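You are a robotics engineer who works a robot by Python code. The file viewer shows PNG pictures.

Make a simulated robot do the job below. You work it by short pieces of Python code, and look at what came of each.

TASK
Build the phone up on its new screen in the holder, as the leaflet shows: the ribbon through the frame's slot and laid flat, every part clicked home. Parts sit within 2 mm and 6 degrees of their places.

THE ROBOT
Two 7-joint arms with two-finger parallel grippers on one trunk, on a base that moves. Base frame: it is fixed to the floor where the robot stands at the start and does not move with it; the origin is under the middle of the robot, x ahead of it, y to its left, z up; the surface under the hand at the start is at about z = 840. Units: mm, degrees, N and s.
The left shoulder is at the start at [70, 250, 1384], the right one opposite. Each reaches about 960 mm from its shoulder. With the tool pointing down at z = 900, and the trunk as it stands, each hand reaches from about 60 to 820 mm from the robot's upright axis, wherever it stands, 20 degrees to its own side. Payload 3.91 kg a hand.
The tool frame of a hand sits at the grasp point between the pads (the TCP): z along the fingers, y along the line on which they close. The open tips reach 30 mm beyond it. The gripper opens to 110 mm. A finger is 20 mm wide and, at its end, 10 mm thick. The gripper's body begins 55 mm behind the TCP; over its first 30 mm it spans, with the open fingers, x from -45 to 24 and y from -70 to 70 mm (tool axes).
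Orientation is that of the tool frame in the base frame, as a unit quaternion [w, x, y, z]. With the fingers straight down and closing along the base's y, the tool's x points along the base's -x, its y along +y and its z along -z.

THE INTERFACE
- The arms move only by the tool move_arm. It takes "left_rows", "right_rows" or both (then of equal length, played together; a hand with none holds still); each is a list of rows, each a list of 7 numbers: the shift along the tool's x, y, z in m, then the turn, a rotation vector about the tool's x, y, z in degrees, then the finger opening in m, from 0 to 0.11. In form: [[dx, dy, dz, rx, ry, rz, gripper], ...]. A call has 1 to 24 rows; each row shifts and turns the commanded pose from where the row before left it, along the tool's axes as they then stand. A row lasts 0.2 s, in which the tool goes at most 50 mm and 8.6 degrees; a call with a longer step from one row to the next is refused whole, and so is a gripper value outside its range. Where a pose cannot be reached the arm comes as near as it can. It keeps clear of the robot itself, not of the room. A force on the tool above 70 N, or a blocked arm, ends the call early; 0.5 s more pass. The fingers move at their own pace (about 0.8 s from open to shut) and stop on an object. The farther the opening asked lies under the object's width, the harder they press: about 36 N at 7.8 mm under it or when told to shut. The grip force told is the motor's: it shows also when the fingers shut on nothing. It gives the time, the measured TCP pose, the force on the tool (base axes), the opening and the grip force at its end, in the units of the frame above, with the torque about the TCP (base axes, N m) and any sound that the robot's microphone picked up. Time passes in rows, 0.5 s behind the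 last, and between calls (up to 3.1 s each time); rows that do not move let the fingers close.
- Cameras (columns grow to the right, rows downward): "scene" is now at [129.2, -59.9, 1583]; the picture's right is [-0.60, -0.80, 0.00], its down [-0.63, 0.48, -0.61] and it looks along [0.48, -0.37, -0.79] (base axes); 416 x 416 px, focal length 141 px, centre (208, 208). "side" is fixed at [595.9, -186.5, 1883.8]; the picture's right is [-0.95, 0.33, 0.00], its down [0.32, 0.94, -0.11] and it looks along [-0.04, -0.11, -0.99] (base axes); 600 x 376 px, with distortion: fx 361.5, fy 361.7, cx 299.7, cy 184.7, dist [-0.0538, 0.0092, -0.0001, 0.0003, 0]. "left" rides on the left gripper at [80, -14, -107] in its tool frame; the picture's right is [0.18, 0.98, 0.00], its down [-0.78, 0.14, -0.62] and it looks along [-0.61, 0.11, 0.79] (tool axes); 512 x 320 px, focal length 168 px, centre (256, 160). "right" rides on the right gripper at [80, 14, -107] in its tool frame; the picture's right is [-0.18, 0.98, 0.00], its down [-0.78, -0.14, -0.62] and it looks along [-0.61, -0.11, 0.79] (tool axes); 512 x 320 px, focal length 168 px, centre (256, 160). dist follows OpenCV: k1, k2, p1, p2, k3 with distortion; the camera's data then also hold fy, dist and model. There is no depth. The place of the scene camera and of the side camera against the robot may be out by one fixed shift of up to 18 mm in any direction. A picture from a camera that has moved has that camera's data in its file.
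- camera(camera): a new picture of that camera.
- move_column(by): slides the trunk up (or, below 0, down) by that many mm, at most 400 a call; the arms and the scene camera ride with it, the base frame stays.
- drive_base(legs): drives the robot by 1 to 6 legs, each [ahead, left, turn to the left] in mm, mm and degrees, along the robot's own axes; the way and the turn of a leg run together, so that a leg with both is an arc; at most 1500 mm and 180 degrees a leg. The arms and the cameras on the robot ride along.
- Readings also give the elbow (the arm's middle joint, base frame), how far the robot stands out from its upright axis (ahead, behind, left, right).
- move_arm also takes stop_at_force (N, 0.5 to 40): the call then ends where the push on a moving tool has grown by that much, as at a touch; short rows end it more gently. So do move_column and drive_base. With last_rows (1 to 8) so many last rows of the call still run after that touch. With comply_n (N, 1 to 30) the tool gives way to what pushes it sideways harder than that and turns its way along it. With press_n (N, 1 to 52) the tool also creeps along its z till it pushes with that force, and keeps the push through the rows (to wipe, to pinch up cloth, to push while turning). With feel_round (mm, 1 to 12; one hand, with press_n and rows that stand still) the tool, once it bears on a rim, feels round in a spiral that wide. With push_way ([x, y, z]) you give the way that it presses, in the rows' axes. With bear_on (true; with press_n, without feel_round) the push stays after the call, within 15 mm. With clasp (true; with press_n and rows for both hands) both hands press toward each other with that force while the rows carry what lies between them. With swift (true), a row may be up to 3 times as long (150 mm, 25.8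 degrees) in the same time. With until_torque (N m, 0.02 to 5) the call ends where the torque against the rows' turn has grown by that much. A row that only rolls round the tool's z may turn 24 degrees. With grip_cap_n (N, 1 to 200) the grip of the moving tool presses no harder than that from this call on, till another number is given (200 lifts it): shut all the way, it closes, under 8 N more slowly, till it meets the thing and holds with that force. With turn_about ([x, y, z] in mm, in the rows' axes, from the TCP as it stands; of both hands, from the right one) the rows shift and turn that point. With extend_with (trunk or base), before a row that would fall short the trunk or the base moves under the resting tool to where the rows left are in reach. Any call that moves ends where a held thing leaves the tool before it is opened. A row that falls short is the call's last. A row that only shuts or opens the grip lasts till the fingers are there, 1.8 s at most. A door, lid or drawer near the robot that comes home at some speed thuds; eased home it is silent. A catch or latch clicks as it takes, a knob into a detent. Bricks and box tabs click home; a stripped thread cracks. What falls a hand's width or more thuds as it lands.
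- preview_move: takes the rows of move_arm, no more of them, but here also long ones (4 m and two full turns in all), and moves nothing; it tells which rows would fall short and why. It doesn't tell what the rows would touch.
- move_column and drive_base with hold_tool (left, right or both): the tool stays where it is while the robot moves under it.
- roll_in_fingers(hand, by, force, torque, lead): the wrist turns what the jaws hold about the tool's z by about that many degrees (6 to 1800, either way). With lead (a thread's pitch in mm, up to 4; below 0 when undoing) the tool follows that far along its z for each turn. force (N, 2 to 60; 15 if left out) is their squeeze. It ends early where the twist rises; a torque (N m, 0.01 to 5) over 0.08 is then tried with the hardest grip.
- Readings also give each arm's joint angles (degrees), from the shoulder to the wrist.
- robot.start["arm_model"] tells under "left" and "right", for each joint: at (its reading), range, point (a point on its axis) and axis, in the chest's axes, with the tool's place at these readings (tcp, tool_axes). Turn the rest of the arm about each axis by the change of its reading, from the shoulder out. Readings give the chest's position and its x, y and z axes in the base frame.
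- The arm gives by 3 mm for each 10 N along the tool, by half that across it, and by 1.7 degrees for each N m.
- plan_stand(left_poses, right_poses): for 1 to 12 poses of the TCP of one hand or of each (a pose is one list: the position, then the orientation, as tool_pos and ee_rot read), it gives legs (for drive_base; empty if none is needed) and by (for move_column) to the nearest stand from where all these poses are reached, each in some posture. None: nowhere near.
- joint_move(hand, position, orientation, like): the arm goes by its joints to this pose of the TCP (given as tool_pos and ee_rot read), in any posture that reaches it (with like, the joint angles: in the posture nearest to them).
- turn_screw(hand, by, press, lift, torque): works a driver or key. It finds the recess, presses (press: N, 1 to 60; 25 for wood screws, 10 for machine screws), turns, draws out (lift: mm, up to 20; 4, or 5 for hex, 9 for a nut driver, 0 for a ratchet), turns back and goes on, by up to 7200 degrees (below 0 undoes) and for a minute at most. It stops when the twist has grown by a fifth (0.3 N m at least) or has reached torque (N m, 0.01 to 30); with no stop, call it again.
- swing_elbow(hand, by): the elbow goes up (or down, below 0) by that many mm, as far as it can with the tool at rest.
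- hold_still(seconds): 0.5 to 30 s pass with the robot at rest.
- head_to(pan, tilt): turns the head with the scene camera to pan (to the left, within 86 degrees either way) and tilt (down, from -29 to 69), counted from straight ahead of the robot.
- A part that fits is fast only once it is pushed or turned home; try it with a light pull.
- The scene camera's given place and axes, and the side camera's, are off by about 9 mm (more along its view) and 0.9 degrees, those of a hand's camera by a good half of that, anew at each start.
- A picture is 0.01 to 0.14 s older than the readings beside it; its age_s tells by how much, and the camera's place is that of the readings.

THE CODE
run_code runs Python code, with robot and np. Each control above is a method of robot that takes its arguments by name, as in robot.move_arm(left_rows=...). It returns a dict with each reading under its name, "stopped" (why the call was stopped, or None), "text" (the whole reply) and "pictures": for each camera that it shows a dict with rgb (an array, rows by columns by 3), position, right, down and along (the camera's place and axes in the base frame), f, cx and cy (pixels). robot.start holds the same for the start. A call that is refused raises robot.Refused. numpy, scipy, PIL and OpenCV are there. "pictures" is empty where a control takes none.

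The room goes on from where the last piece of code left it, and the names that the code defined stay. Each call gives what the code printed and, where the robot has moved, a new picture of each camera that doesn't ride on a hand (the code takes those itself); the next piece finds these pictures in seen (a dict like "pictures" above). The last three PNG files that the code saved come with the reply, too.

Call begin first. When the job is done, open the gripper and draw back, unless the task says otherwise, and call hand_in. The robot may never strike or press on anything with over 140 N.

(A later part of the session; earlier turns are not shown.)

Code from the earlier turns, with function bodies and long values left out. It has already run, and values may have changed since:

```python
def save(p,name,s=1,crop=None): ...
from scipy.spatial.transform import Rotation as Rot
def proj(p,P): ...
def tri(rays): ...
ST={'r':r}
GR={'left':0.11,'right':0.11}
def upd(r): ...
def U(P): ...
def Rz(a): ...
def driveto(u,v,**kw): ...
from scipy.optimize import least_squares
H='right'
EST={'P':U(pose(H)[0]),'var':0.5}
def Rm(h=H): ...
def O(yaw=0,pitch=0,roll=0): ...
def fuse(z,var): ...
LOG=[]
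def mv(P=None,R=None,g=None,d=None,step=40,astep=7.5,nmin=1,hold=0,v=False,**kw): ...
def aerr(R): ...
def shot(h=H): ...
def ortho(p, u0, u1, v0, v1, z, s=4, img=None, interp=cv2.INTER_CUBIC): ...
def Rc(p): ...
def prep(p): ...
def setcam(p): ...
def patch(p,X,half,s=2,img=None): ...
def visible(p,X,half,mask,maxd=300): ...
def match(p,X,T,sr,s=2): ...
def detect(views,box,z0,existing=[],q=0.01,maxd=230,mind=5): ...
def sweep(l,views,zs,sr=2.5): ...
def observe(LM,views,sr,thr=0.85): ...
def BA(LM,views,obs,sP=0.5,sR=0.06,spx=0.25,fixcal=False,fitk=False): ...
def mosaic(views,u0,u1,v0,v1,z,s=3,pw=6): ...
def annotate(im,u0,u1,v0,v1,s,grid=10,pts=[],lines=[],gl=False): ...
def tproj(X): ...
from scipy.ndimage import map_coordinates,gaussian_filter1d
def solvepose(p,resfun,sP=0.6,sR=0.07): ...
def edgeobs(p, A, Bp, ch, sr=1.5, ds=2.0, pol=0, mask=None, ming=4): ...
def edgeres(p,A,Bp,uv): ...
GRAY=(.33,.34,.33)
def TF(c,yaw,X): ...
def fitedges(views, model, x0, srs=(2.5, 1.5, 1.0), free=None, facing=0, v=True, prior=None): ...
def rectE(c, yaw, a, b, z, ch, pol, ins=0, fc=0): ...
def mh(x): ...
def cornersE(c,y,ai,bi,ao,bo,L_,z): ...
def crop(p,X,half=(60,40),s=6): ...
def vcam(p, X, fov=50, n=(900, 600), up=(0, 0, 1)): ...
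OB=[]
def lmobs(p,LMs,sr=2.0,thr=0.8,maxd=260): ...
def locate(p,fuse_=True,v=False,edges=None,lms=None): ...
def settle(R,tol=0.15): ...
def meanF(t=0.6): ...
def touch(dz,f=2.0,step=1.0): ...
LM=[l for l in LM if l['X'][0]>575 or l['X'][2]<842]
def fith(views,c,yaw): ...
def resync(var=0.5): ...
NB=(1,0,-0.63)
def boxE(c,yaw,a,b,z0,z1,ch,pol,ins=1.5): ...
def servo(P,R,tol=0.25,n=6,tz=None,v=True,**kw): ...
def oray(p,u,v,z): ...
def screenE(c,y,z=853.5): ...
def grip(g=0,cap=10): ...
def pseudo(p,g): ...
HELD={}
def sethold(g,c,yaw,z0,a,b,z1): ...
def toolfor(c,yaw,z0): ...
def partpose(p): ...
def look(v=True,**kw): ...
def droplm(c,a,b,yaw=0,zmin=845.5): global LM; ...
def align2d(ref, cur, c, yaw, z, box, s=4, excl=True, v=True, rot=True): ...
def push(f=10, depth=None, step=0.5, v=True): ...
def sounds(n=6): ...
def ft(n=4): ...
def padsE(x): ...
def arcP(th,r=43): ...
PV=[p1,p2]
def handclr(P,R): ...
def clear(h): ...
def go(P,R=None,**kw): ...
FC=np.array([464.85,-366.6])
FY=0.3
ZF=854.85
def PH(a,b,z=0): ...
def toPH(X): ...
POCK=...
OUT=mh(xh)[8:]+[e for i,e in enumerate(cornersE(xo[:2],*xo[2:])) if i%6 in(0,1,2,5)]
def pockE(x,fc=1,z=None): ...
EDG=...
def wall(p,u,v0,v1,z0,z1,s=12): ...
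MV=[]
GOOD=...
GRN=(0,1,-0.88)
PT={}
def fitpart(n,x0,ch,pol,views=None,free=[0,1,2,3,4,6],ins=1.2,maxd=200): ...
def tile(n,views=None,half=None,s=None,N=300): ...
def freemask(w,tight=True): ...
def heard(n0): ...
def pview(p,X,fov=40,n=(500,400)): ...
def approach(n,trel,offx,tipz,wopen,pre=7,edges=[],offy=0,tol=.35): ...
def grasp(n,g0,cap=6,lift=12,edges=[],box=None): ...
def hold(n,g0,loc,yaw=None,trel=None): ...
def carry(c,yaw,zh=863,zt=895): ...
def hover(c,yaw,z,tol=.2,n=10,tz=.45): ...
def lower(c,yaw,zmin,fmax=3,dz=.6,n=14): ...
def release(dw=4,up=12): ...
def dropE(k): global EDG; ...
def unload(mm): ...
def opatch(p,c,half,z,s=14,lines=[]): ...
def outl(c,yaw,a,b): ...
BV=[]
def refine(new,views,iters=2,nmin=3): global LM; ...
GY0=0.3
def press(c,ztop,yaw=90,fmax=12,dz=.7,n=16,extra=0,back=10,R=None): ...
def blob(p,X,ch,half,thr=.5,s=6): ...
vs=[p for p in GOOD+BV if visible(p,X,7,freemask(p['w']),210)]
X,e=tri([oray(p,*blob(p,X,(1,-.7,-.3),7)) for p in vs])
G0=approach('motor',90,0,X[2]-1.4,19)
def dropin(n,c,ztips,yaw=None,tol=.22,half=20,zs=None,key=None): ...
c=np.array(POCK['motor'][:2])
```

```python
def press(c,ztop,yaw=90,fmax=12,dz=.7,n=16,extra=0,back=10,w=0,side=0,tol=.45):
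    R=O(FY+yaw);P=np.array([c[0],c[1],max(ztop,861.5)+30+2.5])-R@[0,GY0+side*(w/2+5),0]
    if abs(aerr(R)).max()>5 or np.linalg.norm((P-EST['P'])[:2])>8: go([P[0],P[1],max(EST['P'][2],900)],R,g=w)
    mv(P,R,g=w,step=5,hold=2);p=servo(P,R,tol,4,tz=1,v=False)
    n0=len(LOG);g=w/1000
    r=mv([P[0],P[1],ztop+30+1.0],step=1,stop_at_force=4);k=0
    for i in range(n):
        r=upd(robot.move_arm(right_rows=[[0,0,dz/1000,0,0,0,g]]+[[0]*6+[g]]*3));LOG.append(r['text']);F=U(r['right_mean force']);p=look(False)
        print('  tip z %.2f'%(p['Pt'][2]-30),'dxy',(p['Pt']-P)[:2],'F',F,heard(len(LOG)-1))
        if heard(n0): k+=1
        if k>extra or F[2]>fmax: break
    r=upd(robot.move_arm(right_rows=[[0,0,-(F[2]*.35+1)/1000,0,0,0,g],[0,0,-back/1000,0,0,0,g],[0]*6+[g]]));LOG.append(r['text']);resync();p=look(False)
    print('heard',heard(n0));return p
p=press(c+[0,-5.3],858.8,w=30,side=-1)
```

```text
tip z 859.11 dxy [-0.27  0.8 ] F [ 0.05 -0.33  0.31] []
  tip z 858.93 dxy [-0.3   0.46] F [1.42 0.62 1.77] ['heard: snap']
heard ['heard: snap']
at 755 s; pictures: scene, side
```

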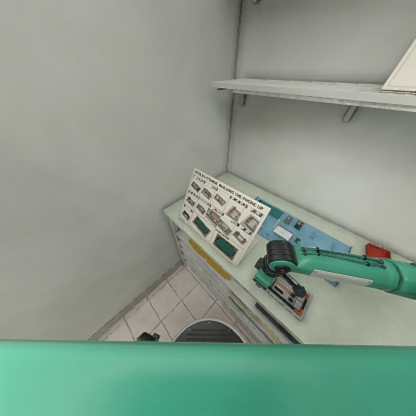

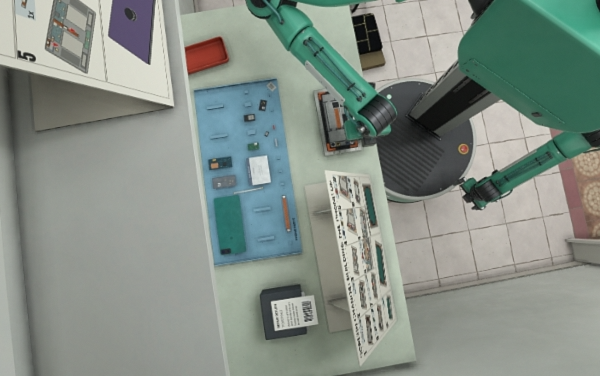

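```python
go([480,-330,925],O(90));go([660,-360,915],O(120),g=21)
V=[]
for P,o in[([690,-340,895],O(145.6)),([640,-315,893],O(145.6))]:
    go(P,o,hold=1);V.append(look(edges=[]))
fitpart('ear',PT['ear']['x'],GRAY,-1,views=GOOD+V)
G0=approach('ear',90,-4,846.3,20.5,pre=10,offy=-.4);print(clear(H),ST['r']['right_joint angles'])
G1,p,loc,loc0=grasp('ear',G0,6,lift=16)
```

```text
loc [ 690.79 -338.59  894.25] d [-0.11  0.72 -0.39 -0.02  0.02  0.  ] sd [0.06 0.07 0.07] lm 62 edges 0 med 0.47
loc [ 639.18 -315.43  893.49] d [-0.62 -0.11  0.11 -0.03 -0.    0.04] sd [0.07 0.09 0.11] lm 46 edges 0 med 0.57
ear 11 fit [ 677.27 -358.14   55.32   14.77    9.07  844.4   847.94] med px 0.261 n [18, 26, 15, 35, 9, 18, 11, 29]
servo n 8 err [-0.53 -0.04  0.41] ang [ 0.06 -0.25  0.37] sd [0.06 0.05 0.08]
{'fore': np.float64(173.72123842178615), 'upper': np.float64(389.07838176278676), 'hand': np.float64(154.438389584095), 'wall': np.float64(994.2166022824115), 'table': np.float64(288.5)} [52.5, 73.2, -77.3, 107.2, 72.1, -70.9, -64.6]
P [ 680.18 -360.23  876.71] F [ 0.02 -0.1   0.5 ] w 14.5 gf 7.9
P [ 680.51 -360.21  892.7 ] F [-0.15 -0.84  0.5 ] w 14.5 gf 7.4
drift at grip [ 0.22  0.12 -0.11]
align shift [-0.7   0.03  0.01] rms 8.6 n 344
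in hand by picture [-4.29  0.43 32.3 ] by grip pose [-3.61  0.17 32.22] yaw 55.325811845031204
at 776 s; pictures: scene, side, a.png
```

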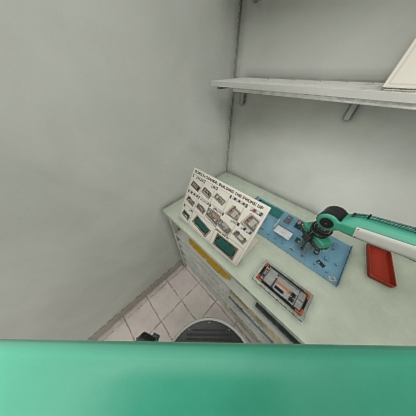

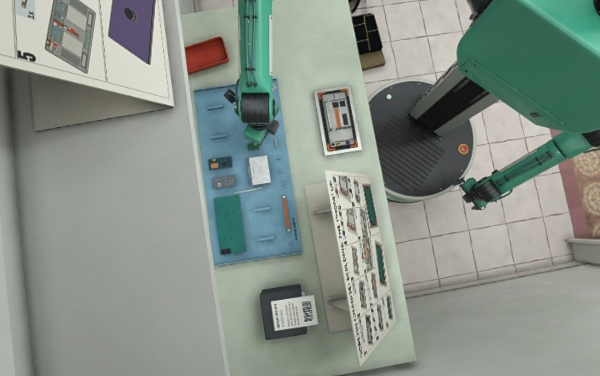

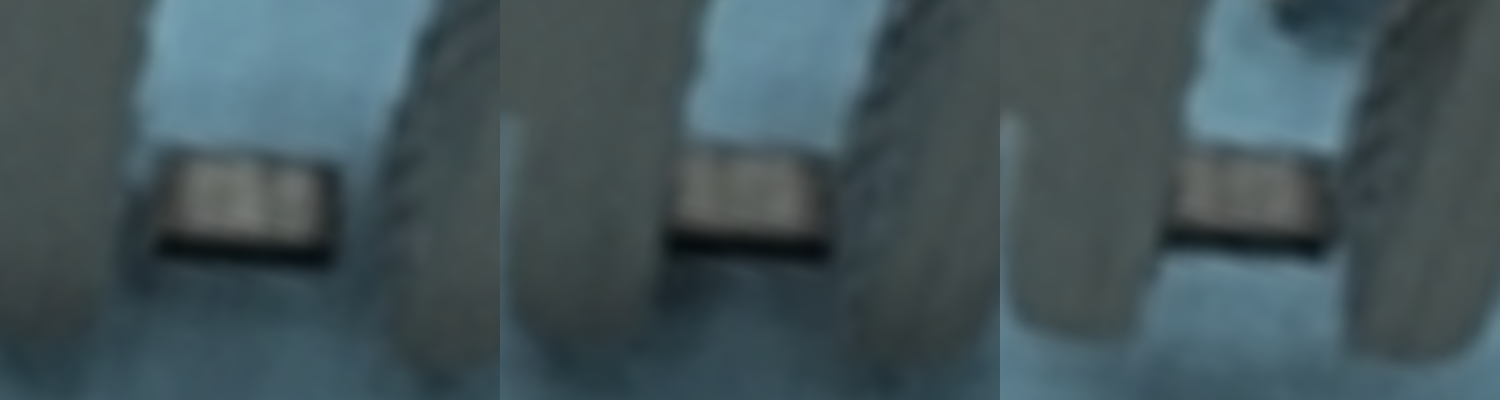

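```python
hold('ear',G0,np.array([-4.2,0.38,32.28]),trel=90);print(HELD['yaw'])
c=np.array(POCK['ear'][:2]);p=carry(c,FY,zh=862.5)
p=dropin('ear',c,860.7,key='ear')
```

```text
55.61347928778892
servo n 1 err [-0.06 -0.4   0.05] ang [-0.09 -0.18  0.22] sd [0.07 0.07 0.11]
servo n 2 err [ 0.11  0.09 -0.35] ang [-0.09 -0.18  0.06] sd [0.07 0.07 0.11]
part [ 462.66 -294.11  858.05] [-0.11 -0.09  0.38]
loc [ 462.54 -298.06  902.1 ] d [-0.33  0.34 -0.42 -0.   -0.05  0.06] sd [0.09 0.08 0.12] lm 0 edges 15 med 0.44
[]
at 788 s; pictures: scene, side, b.png
```

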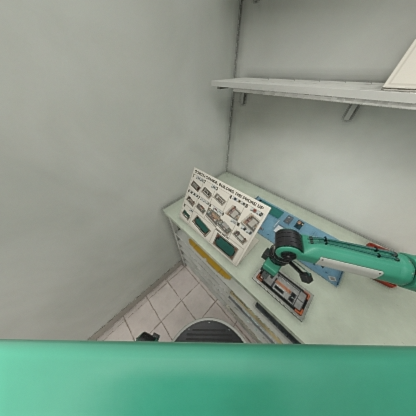

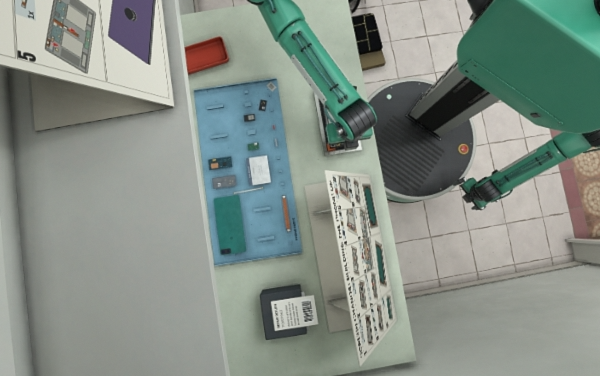

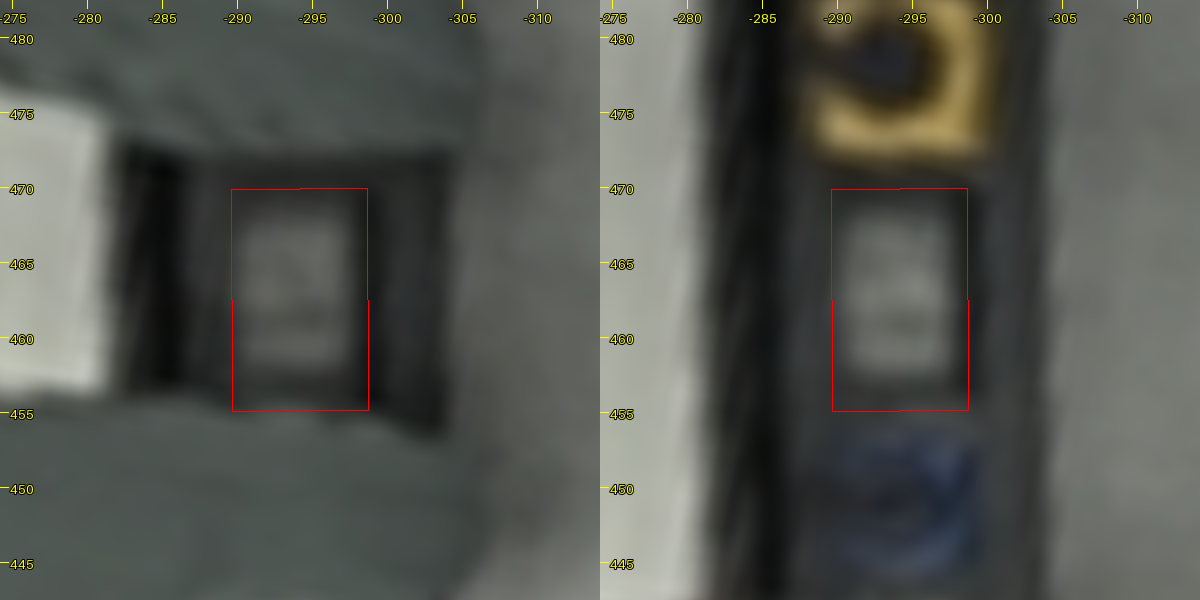

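```python
p=press(c+[0,-5.3],858.5,w=44,side=-1)
```

```text
tip z 859.34 dxy [ 0.12 -0.37] F [-0.74  0.46  2.87] ['heard: snap']
heard ['heard: snap']
at 797 s; pictures: scene, side
```

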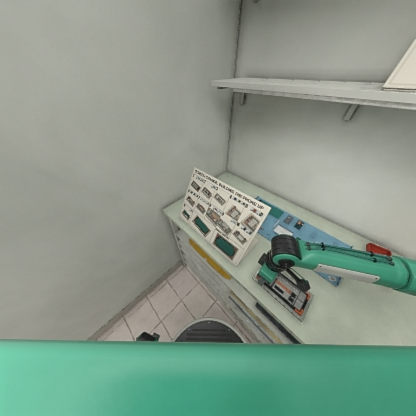

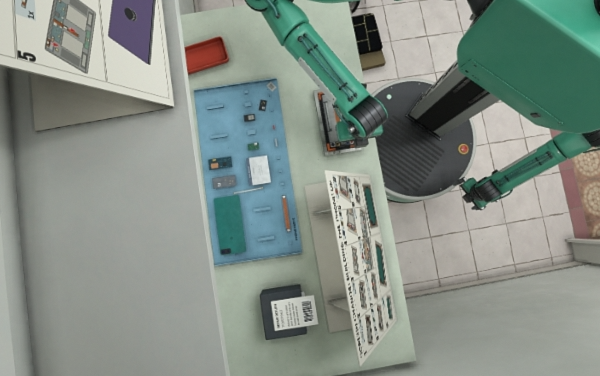

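```python
go([500,-340,930],O(90),g=0)
def stance(u,v,hd):
    x,y,h0=ST['r']['robot x, y, heading'];dh=hd-10.5-h0
    if abs(dh)>2: r=upd(robot.drive_base(legs=[[0,0,float(dh)]],hold_tool='right'));print(r['stopped'])
    r=driveto(u,v,hold_tool='right');resync();print(EST['P'],r['right_joint angles'],clear(H))
stance(38,-300,20)
go([470,-290,897],O(90,40),hold=1);p=look()
save(vcam(p,[465,-294,858],90,(1500,500))[0],'a.png')
go([500,-315,895],O(0,35),hold=1);p2=look()
save(vcam(p2,[462,-300,858],70,(1100,800))[0],'b.png')
```

```text
None
base (array([  39.48, -302.47]), 9.6) None
[ 500.31 -342.05  931.4 ] [55.6, 50.4, -77.2, 126.8, 64.1, -91.3, 4.0] {'fore': np.float64(113.29548733551894), 'upper': np.float64(417.3595968849403), 'hand': np.float64(103.98796619156789), 'wall': np.float64(1002.9644606139138), 'table': np.float64(211.70000000000005)}
loc [ 470.2  -289.62  895.92] d [-0.18 -0.1  -0.03 -0.06 -0.1   0.11] sd [0.08 0.13 0.08] lm 0 edges 12 med 0.65
loc [ 498.69 -315.45  893.75] d [-0.6  -0.51 -0.32  0.11  0.08  0.05] sd [0.09 0.05 0.08] lm 0 edges 24 med 0.62
at 811 s; pictures: scene, side, a.png, b.png
```

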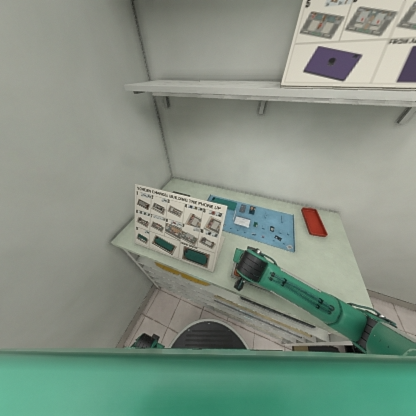

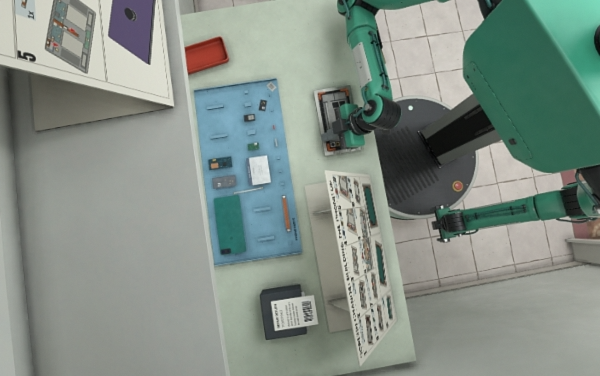

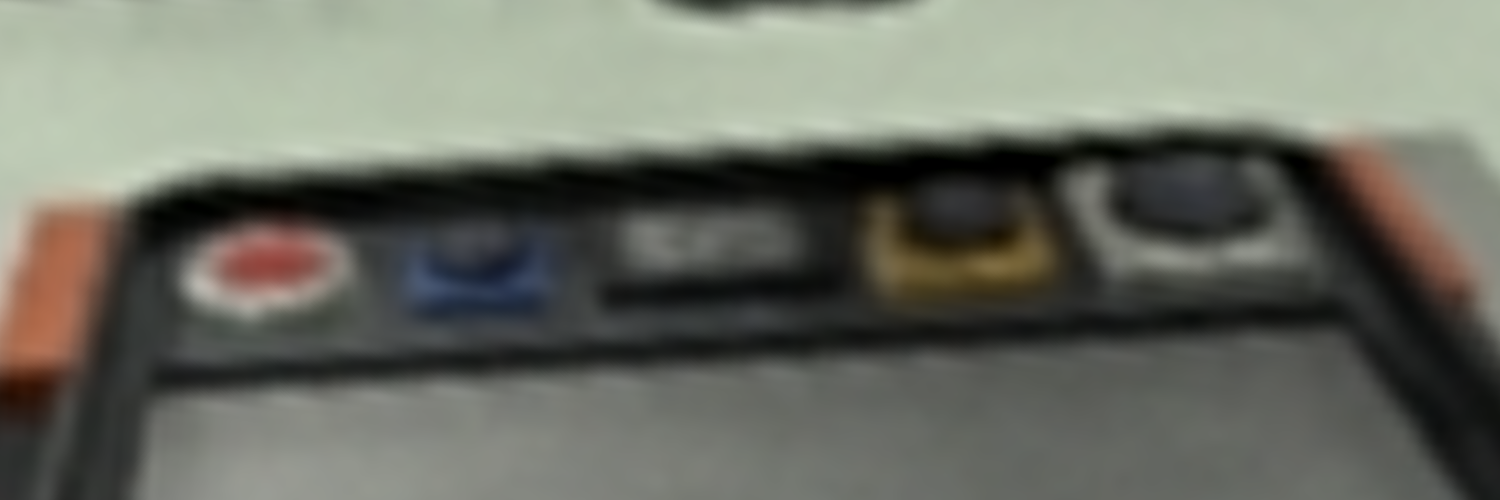

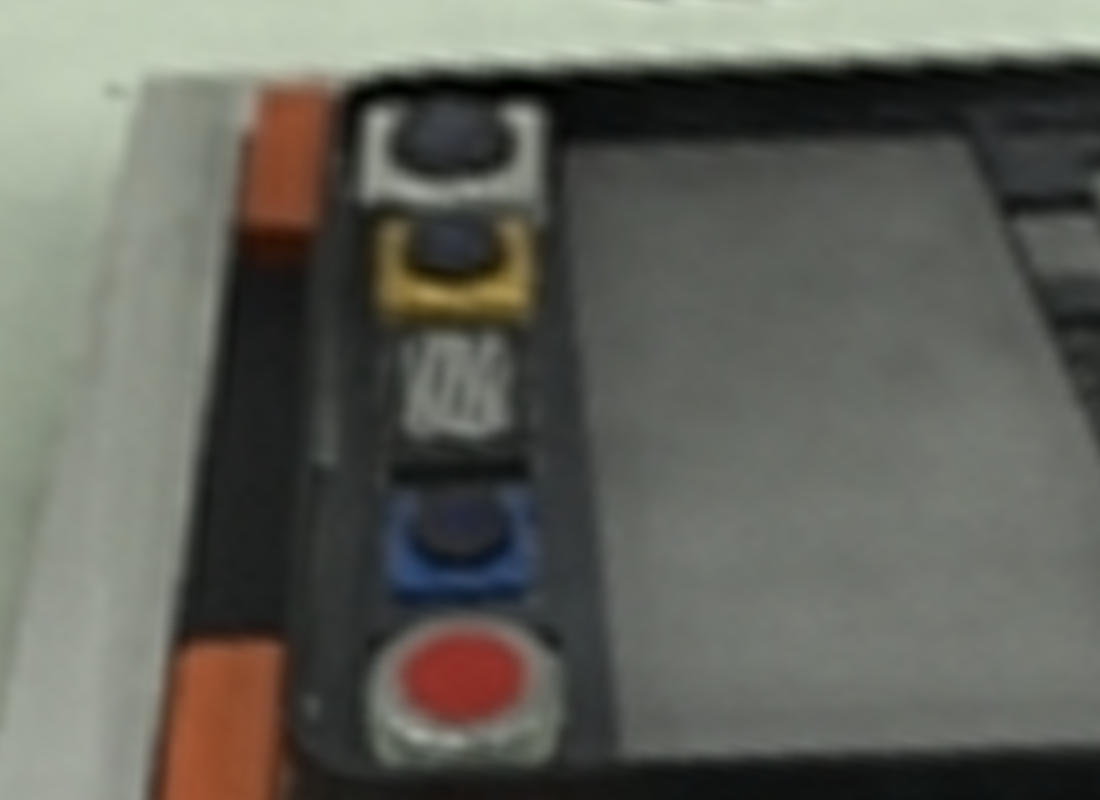

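```python
def shiftE(E,x):
    Q=Rz(x[2]);c0=np.r_[FC,0];f=lambda P:c0+Q@(P-c0)+[x[0],x[1],x[3] if len(x)>3 else 0]
    return [(f(e[0]),f(e[1]),*e[2:]) for e in E]
def isout(e): return any(np.allclose(e[0],f[0]) and np.allclose(e[1],f[1]) for f in OUT)
def survey(poses=[([510,-330,900],O(0,10)),([510,-420,900],O(0,10)),([465,-330,897],O(60)),([465,-400,897],O(-60))]):
    V=[]
    for P,o in poses: go(P,o,g=0,hold=1);V.append(look(False,edges=OUT))
    return V
V=[p,p2]+survey()
for q in V: locate(q,False,True,edges=OUT)
IN=[e for e in EDG if not isout(e)]
x=fitedges(V,lambda x:shiftE(IN,x),[0,0,0,0],srs=(1.5,1.))
x0=fitedges(PV,lambda x:shiftE(IN,x),[0,0,0,0],srs=(1.5,1.))
```

```text
loc [ 470.51 -289.54  896.03] d [ 0.13 -0.02  0.08 -0.    0.    0.08] sd [0.1  0.37 0.09] lm 0 edges 6 med 0.22
loc [ 498.32 -315.44  894.45] d [-0.97 -0.5   0.38 -0.05  0.03  0.09] sd [0.21 0.09 0.14] lm 0 edges 7 med 0.4
loc [ 511.28 -329.35  899.8 ] d [ 0.43 -0.12 -0.77  0.05 -0.    0.  ] sd [0.1  0.09 0.12] lm 2 edges 11 med 0.35
loc [ 510.33 -421.29  900.75] d [-0.32 -0.77  0.56 -0.01  0.04  0.01] sd [0.13 0.09 0.13] lm 2 edges 11 med 0.27
loc [ 466.   -329.11  898.07] d [ 0.29  0.29  0.02  0.04 -0.02 -0.07] sd [0.16 0.11 0.11] lm 0 edges 7 med 0.18
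loc [ 463.79 -399.26  897.54] d [-0.64  0.09  0.53  0.05 -0.02  0.03] sd [0.08 0.1  0.13] lm 1 edges 9 med 0.21
fit [ 0.28  0.01 -0.25  0.27] med px 0.139 n [90, 30, 90, 25, 24, 28, 24, 28, 24, 29, 30, 29, 76, 147, 30, 87, 36, 0, 0, 46, 35, 0, 9, 48]
fit [-0.01 -0.   -0.01  0.03] med px 0.076 n [167, 60, 161, 55, 48, 68, 58, 60, 59, 60, 60, 58, 169, 299, 60, 117, 81, 14, 0, 139, 79, 15, 5, 125]
at 822 s; pictures: scene, side
```

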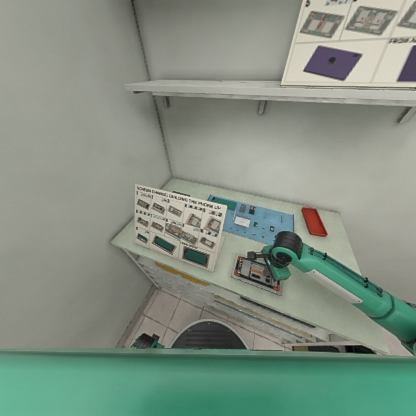

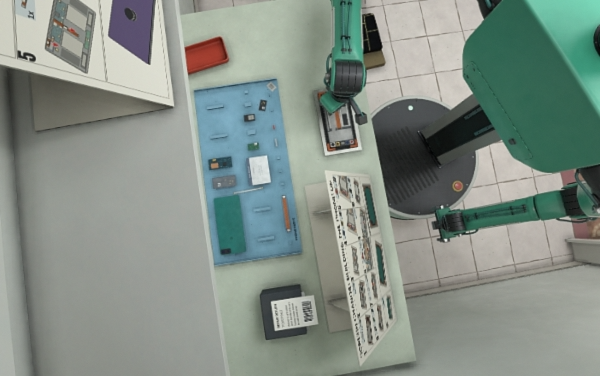

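```python
def rephone(V):
    global FC,FY,EDG,POCK
    for q in V: locate(q,False,edges=OUT)
    IN=[e for e in EDG if not isout(e)]
    x=fitedges(V,lambda x:shiftE(IN,x),[0,0,0,0],srs=(1.5,1.));x=x[:3]
    loc_={k:toPH(POCK[k]) for k in POCK}
    EDG=OUT+shiftE(IN,x);FC=FC+x[:2];FY=FY+x[2]
    for k in POCK: POCK[k]=(*PH(*loc_[k])[:2],*POCK[k][2:])
    for q in V: locate(q,False)
    print('phone',FC,FY)
rephone(V)
def dropE(k,keep=()):
    global EDG
    E=[e for i,e in enumerate(pockE(POCK[k])) if i not in keep];EDG=[e for e in EDG if not any(np.allclose(e[0],f[0],atol=.05) and np.allclose(e[1],f[1],atol=.05) for f in E)]
print(len(EDG),{k:np.round(POCK[k],2) for k in('spk','sub','main')})
go([560,-400,930],O(0));go([720,-412,915],O(0),g=30)
G0=approach('spk',0,0,854.0,28,offy=-.3);print(clear(H),ST['r']['right_joint angles'])
G1,p,loc,loc0=grasp('spk',G0,8)
```

```text
fit [ 0.28  0.01 -0.25  0.27] med px 0.138 n [90, 30, 90, 25, 24, 28, 24, 28, 24, 29, 30, 29, 76, 147, 30, 87, 36, 0, 0, 46, 35, 0, 9, 48]
phone [ 465.13 -366.59] 0.048375824399416456
44 {'spk': array([ 447.04, -435.73,   32.95,   20.97]), 'sub': array([ 482.22, -435.74,   33.82,   20.9 ]), 'main': array([ 465.04, -318.58,   69.28,   32.72])}
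servo n 8 err [ 0.09 -0.32 -0.2 ] ang [0.46 0.04 0.21] sd [0.05 0.07 0.08]
{'fore': np.float64(239.65194206551672), 'upper': np.float64(409.02423107036276), 'hand': np.float64(194.05723171233979), 'wall': np.float64(986.1142226783645), 'table': np.float64(155.4000000000001)} [41.7, 44.9, -47.4, 90.5, 58.2, -93.5, 52.6]
P [ 720.22 -412.68  883.76] F [ 0.24 -0.77 -0.7 ] w 19.5 gf 9.2
P [ 719.68 -412.25  895.46] F [-0.32 -0.47 -0.2 ] w 19.5 gf 9.3
drift at grip [-0.56  0.57 -0.3 ]
align shift [ 0.41 -0.04  0.71] rms 7.9 n 1902
in hand by picture [-0.35  0.48 32.4 ] by grip pose [-0.49  0.14 32.09] yaw 0.22174033555849376
at 840 s; pictures: scene, side, a.png
```

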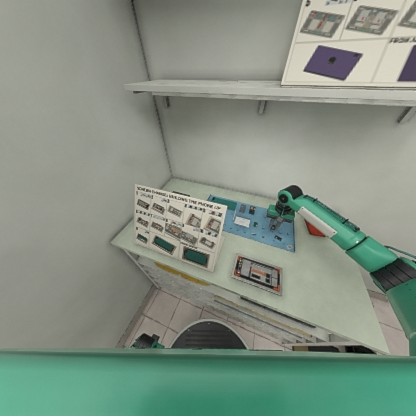

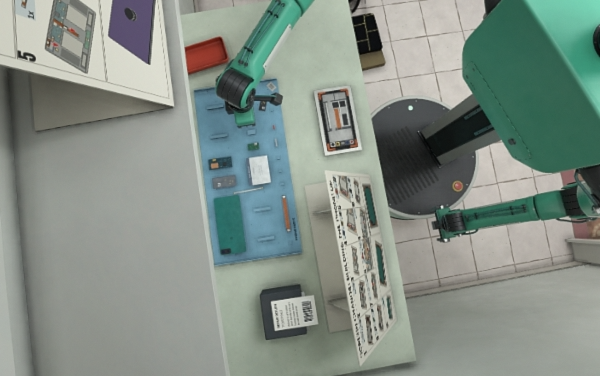

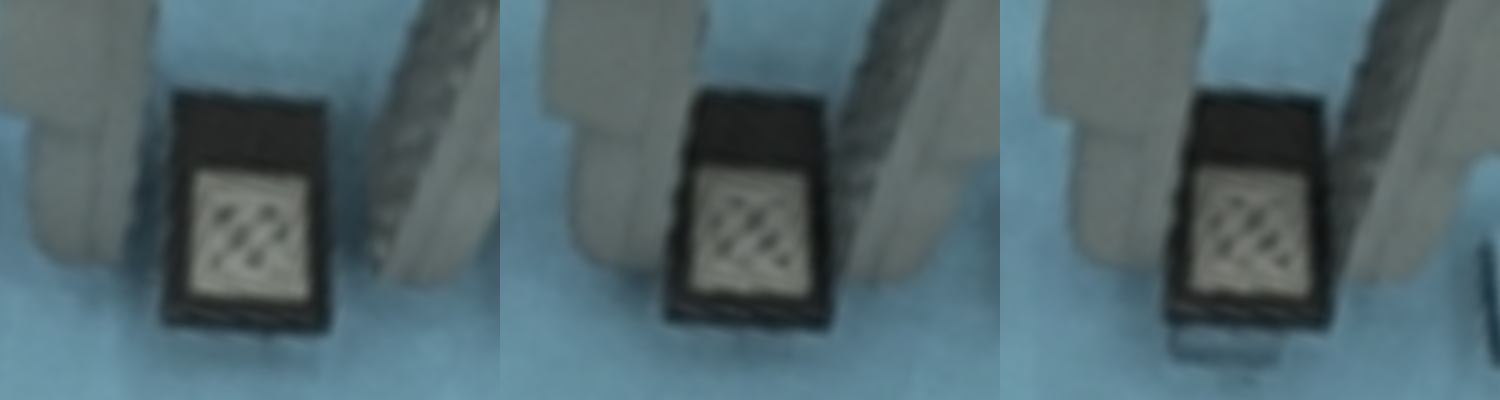

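```python
hold('spk',G0,np.array([-0.38,0.42,32.35]),yaw=-0.1)
c=np.array(POCK['spk'][:2]);p=carry(c,FY,zh=862.5)
p=dropin('spk',c,862.0,key='spk',half=25,tol=.25)
```

```text
servo n 1 err [-0.15 -0.17 -0.17] ang [-0.26 -0.29 -0.06] sd [0.11 0.07 0.15]
servo n 8 err [ 0.38  0.14 -0.74] ang [-0.04 -0.15 -0.06] sd [0.11 0.07 0.14]
part [ 447.45 -435.64  858.91] [-0.1  -0.07 -0.06]
servo n 7 err [-0.09 -0.03 -0.34] ang [-0.06  0.07  0.06] sd [0.11 0.07 0.14]
part [ 446.89 -435.77  859.32] [-0.03  0.1   0.04]
loc [ 446.8  -435.98  903.92] d [ 0.05 -0.2  -0.01  0.06 -0.   -0.11] sd [0.11 0.08 0.13] lm 0 edges 23 med 0.46
[]
at 861 s; pictures: scene, side, b.png
```

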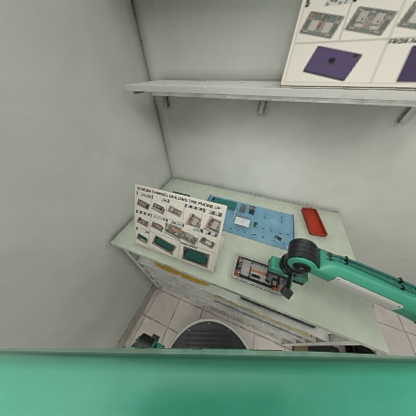

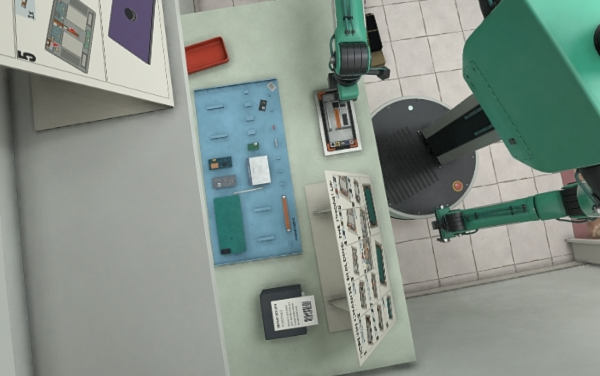

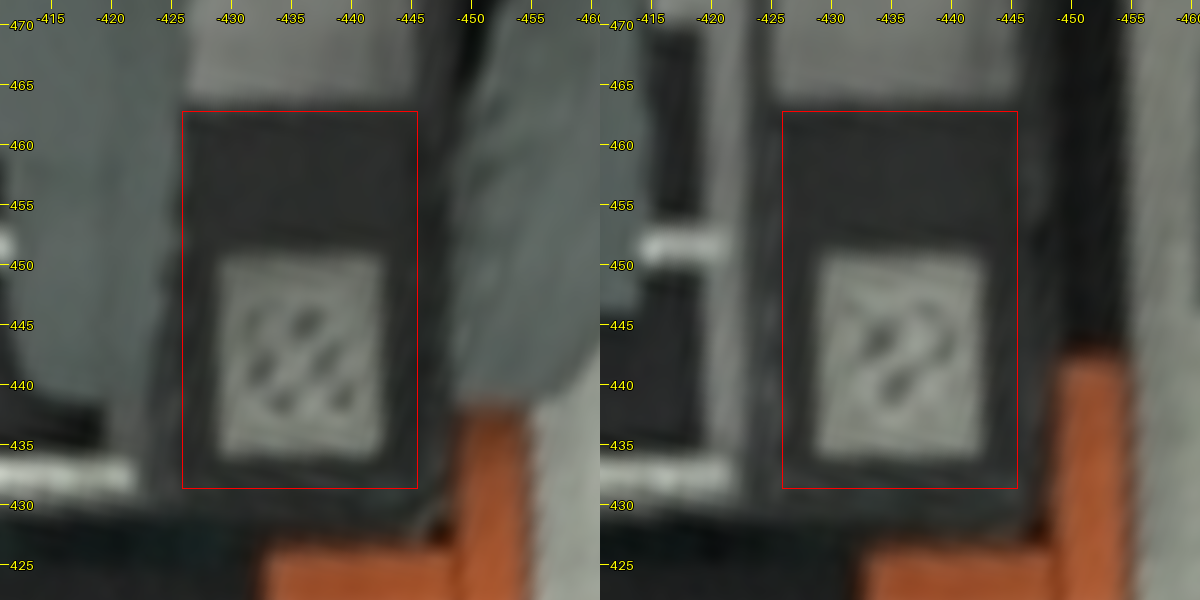

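```python
p=press(c+[0,3],859.3,yaw=0)
go([560,-380,930],O(0));go([720,-326,910],O(0),g=30)
V=[]
for P,o in[([790,-326,897],O(0)),([722,-326,895],O(0))]:
    go(P,o,hold=1);V.append(look(edges=[]))
fitpart('sub',[721,-326,-.5,32.2,19.5,851.4,852.3],GRN,1,views=GOOD+V,free=[0,1,2,3,4])
save(np.hstack([tile('sub',V+MV,N=500),vcam(OB[2],[721,-326,852],45,(700,500))[0]]),'a.png')
```

```text
tip z 859.69 dxy [-0.41  0.22] F [-0.04  0.01 -0.09] []
  tip z 859.67 dxy [-0.07  0.14] F [-0.73  0.07  2.49] ['heard: snap']
heard ['heard: snap']
loc [ 789.42 -325.51  897.27] d [-0.54  0.14  0.6  -0.01  0.02 -0.02] sd [0.06 0.07 0.1 ] lm 56 edges 0 med 0.37
loc [ 723.1  -326.39  894.8 ] d [ 0.68 -0.67 -0.2   0.01  0.03 -0.02] sd [0.06 0.06 0.06] lm 82 edges 0 med 0.44
sub 12 fit [ 720.84 -325.73   -0.21   31.69   19.13  851.4   852.3 ] med px 0.233 n [65, 32, 16, 105, 0, 88, 67, 42]
at 875 s; pictures: scene, side, a.png
```

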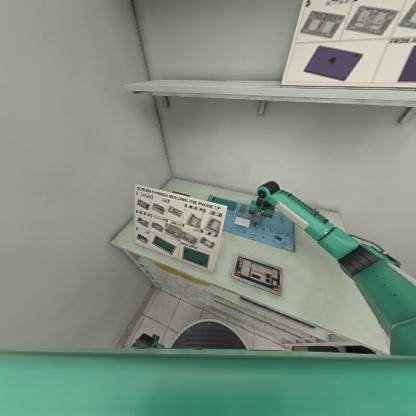

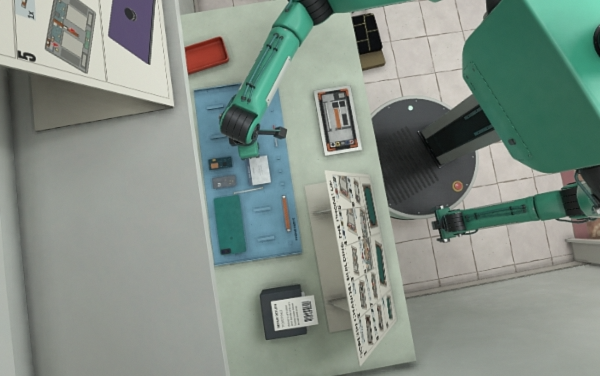

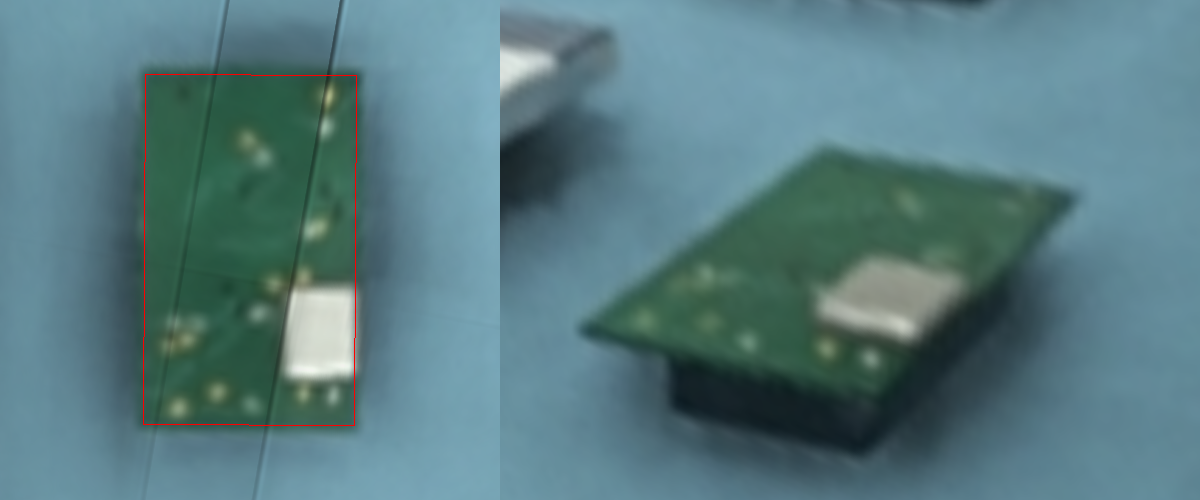

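```python
PT['sub']['x'][:]=[720.95,-325.8,-.5,32.5,19.7,851.4,852.4]
G0=approach('sub',0,0,851.0,27,offy=-.3);print(clear(H),ST['r']['right_joint angles'])
G1,p,loc,loc0=grasp('sub',G0,8)
```

```text
servo n 8 err [ 0.15  0.25 -0.15] ang [-0.11 -0.01  0.09] sd [0.05 0.06 0.06]
{'fore': np.float64(176.139268388851), 'upper': np.float64(365.2132242563057), 'hand': np.float64(119.4819458967282), 'wall': np.float64(916.3126381167826), 'table': np.float64(142.0999999999999)} [46.1, 34.5, -51.0, 85.2, 54.1, -95.8, 57.1]
P [ 721.   -326.07  880.84] F [ 1.    0.08 -0.8 ] w 19.3 gf 4.8
P [ 720.94 -326.95  892.91] F [-0.51  0.01  0.1 ] w 19.3 gf 4.8
drift at grip [-0.11 -1.1   0.17]
align shift [1.13 0.49 0.87] rms 7.7 n 1975
in hand by picture [-1.    0.73 29.44] by grip pose [-0.03  1.35 29.61] yaw 0.370917647541372
at 887 s; pictures: scene, side, a.png
```

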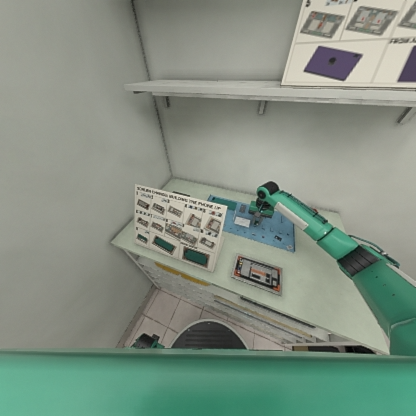

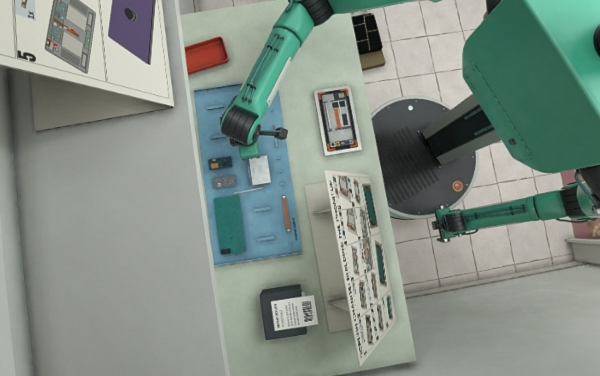

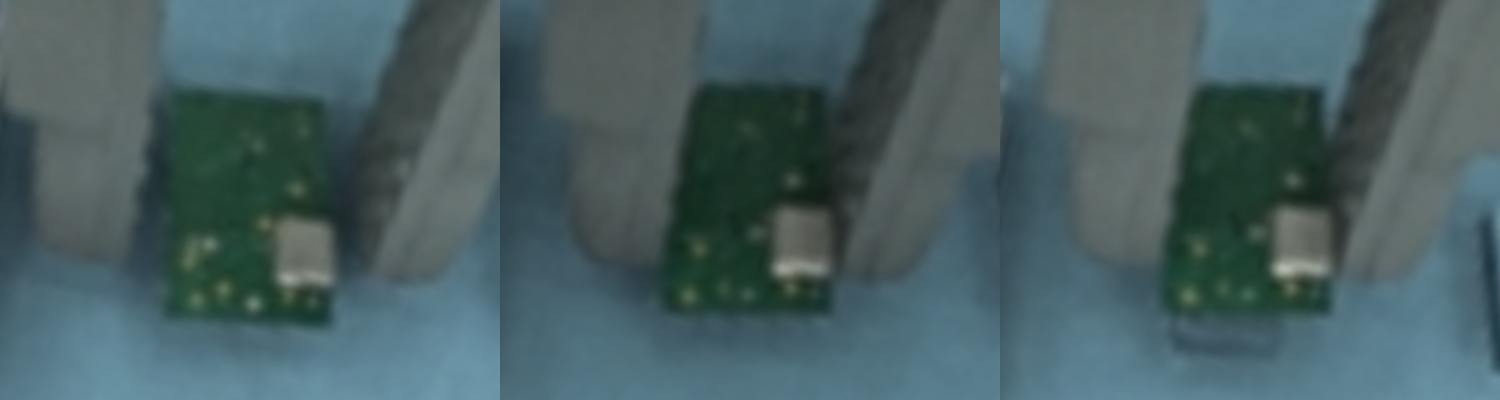

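```python
def align6(ref,cur,c,yaw,z,box,prior=(3,3,3,8,8,3),v=True):
    aa,bb=np.meshgrid(np.arange(box[0],box[1]+1e-6,.4),np.arange(box[2],box[3]+1e-6,.4));L_=np.c_[aa.ravel(),bb.ravel(),np.zeros(aa.size)]@Rz(yaw).T;C=np.r_[c,z]
    def samp(p,X):
        uv=proj(p,X);return np.stack([map_coordinates(p['rgb'][...,k].astype(np.float32),[uv[:,1]-.5,uv[:,0]-.5],order=3) for k in range(3)],1)
    ok=np.ones(len(L_),bool)
    for p in(ref,cur):
        m=freemask(p['w']);u=proj(p,C+L_);ok&=(u>2).all(1)&(u[:,0]<510)&(u[:,1]<318);u2=np.clip(u.astype(int),0,[511,319]);ok&=m[u2[:,1],u2[:,0]]>0
    L_=L_[ok];I0=samp(ref,C+L_);n=len(L_)
    def f(x):
        I=samp(cur,C+x[:3]+L_@Rot.from_euler('xyz',x[3:],degrees=True).as_matrix().T)
        Bm=np.concatenate([I[...,None]*np.c_[np.ones(n),L_[:,:2]/20][:,None,:],np.ones((n,3,1))],2).reshape(-1,4);k=np.linalg.lstsq(Bm,I0.ravel(),rcond=None)[0]
        return np.r_[(Bm@k-I0.ravel())/30,x/np.array(prior)]
    st=np.array([.1,.1,.2,.5,.5,.3])
    s=least_squares(f,np.zeros(6)+.01,jac=lambda x:np.stack([(f(x+d)-f(x-d))/(2*d.sum()) for d in np.diag(st)],1))
    if v: print('6dof',s.x,'sd',np.sqrt(np.diag(np.linalg.inv(s.jac.T@s.jac))))
    return s.x
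x=PT['sub']['x'];q=pseudo(p,G0)
align6(G0,q,x[:2],x[2],x[6],(-18,18,-11,11))
save(np.hstack([pview(a,[*x[:2],852],42,(700,800)) for a in(G0,q)]),'a.png')
```

```text
6dof [ 0.85  0.42  0.16 -5.71 -0.7   0.54] sd [0.42 0.13 0.68 0.69 0.5  0.27]
at 887 s; pictures: a.png
```

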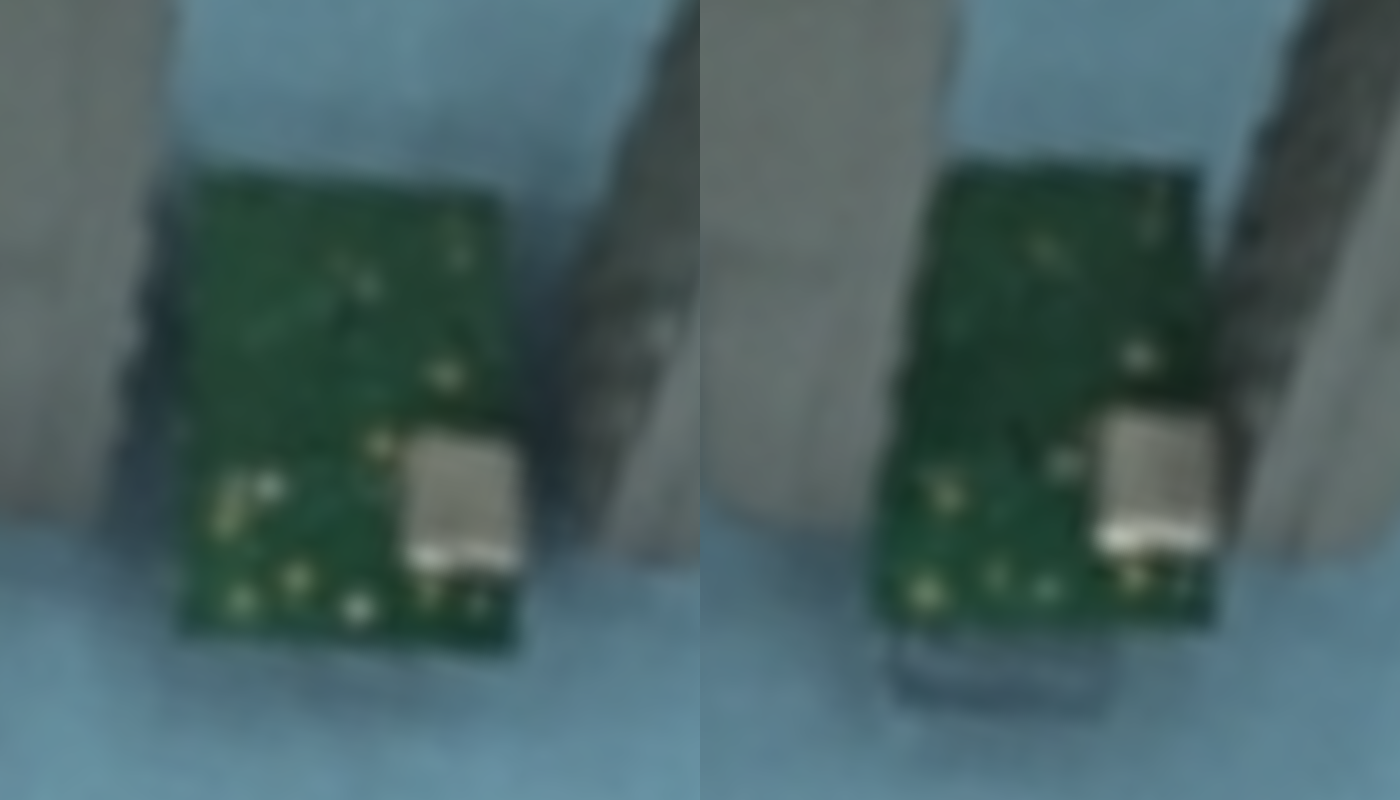

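```python
Pb=G0['Pt']+[-.9,-.4,1.0]
mv(Pb+[0,0,3],step=3,hold=1);p=servo(Pb+[0,0,2],G0['Rt'],.35,4,tz=.6,edges=[])
r=mv(d=[0,0,-1.4],step=.5,stop_at_force=2.5,v=True);p=look(edges=[])
mv(g=27,hold=2);mv(d=[0,0,15],step=3)
V=[]
for P,o in[([790,-326,897],O(0)),([722,-326,897],O(0)),([722,-260,897],O(90)),([721,-326,897],O(90))]:
    go(P,o,hold=1,g=42);V.append(look(edges=[]))
c1,y1=align2d(G0,V[1],x[:2],x[2],852.4,(-17,17,-10.5,10.5))
print(c1,y1)
fitpart('sub',[*c1,y1,32.0,19.3,851.4,852.3],GRN,1,views=V,free=[0,1,2])
save(tile('sub',V,N=500),'a.png')
```

```text
servo n 3 err [-0.33 -0.28  0.27] ang [-0.02  0.19  0.08] sd [0.05 0.07 0.07]
P [ 719.77 -326.72  882.71] F [ 0.12 -0.08  0.1 ] w 19.3 gf 5.0
loc [ 719.99 -326.93  882.98] d [ 0.24 -0.45 -0.01 -0.01  0.02 -0.06] sd [0.05 0.06 0.06] lm 69 edges 0 med 0.57
loc [ 789.25 -325.83  897.95] d [-0.07  0.24  0.46 -0.    0.02 -0.  ] sd [0.06 0.08 0.1 ] lm 47 edges 0 med 0.33
loc [ 722.64 -324.46  894.88] d [ 0.18  0.67 -0.94 -0.06  0.01 -0.08] sd [0.06 0.07 0.07] lm 75 edges 0 med 0.5
loc [ 722.36 -259.99  896.87] d [-0.43 -0.27  0.33 -0.    0.01  0.01] sd [0.1  0.1  0.17] lm 15 edges 0 med 0.41
loc [ 721.1  -325.65  896.29] d [-0.02  0.11 -0.05  0.01 -0.01  0.01] sd [0.15 0.21 0.33] lm 7 edges 0 med 0.37
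align shift [-0.9  -0.84  0.35] rms 7.2 n 2946
[ 720.05 -326.64] -0.15156254033149474
sub 4 fit [ 720.19 -326.48   -0.12   32.     19.3   851.4   852.3 ] med px 0.239 n [29, 19, 21, 27, 0, 28, 29, 28]
at 900 s; pictures: scene, side, a.png
```

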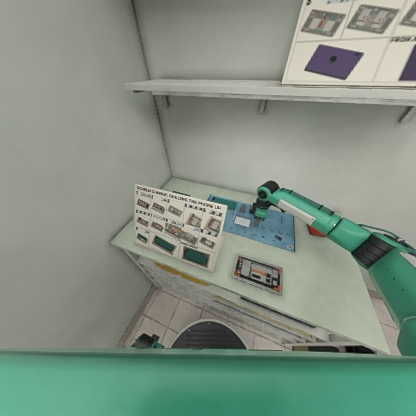

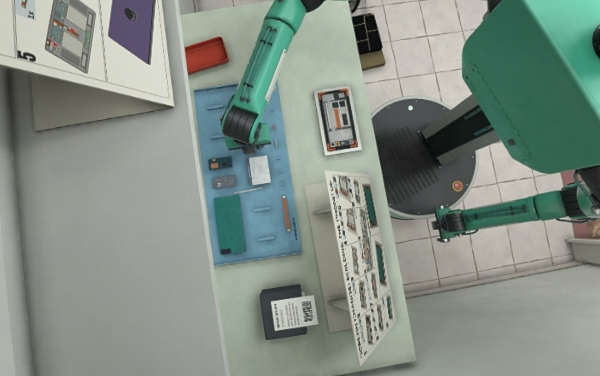

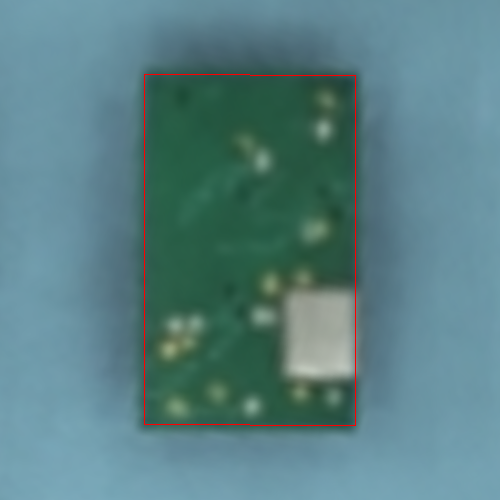

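```python
def EMAT(*ns): return sum([boxE(PT[n]['x'][:2],*PT[n]['x'][2:],PT[n]['ch'],PT[n]['pol'],1.2) for n in ns],[])
PT['sub']['x'][:]=[720.15,-326.5,-.15,32.0,19.3,851.4,852.3]
new=detect(MV[:4]+V,(625,870,-520,-300),846,existing=LM,maxd=200)
keep=[]
for l in new:
    if any((abs((l['X']-np.r_[PT[n]['x'][:2],0])@Rz(PT[n]['x'][2]))[:2]<PT[n]['x'][3:5]/2+7).all() for n in('sub','spk','silver','ear','gold','motor')): continue
    sweep(l,MV[:4]+V+MV[7:10],np.arange(840,858,1.5),1.5)
    if l['q']>.12: keep.append(l)
print(len(new),len(keep));refine(keep,MV[:4]+V+MV[7:10],iters=1)
EE=EMAT('bat','vol','pow')
G0=approach('sub',90,0,850.8,39,offy=-.2,edges=EE+EMAT('sub'));print(clear(H),ST['r']['right_joint angles'])
G1,p,loc,loc0=grasp('sub',G0,5,edges=EE)
x=PT['sub']['x'];d6=align6(G0,pseudo(p,G0),x[:2],x[2],x[6],(-18,18,-11,11))
```

```text
71 16
added 11
servo n 8 err [-0.53 -0.35 -0.34] ang [ 0.    0.   -0.06] sd [0.08 0.09 0.15]
{'fore': np.float64(177.3068912555458), 'upper': np.float64(374.25996099696295), 'hand': np.float64(147.0656494373932), 'wall': np.float64(930.304229092386), 'table': np.float64(188.0999999999999)} [54.3, 39.0, -65.0, 85.8, 62.9, -88.7, -28.5]
P [ 720.12 -326.94  880.43] F [0.29 0.05 0.5 ] w 32.6 gf 4.0
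P [ 719.67 -326.82  892.76] F [ 0.54 -0.71  0.7 ] w 32.6 gf 4.5
drift at grip [-0.42  0.08  0.36]
align shift [-0.85  1.    1.97] rms 4.8 n 2202
in hand by picture [-1.41  0.83 29.06] by grip pose [-0.23 -0.36 29.42] yaw 1.8159815033439952
6dof [-1.05  0.29  1.34  0.59  0.66  2.64] sd [0.09 0.42 0.66 0.61 0.77 0.42]
at 912 s; pictures: scene, side, a.png
```

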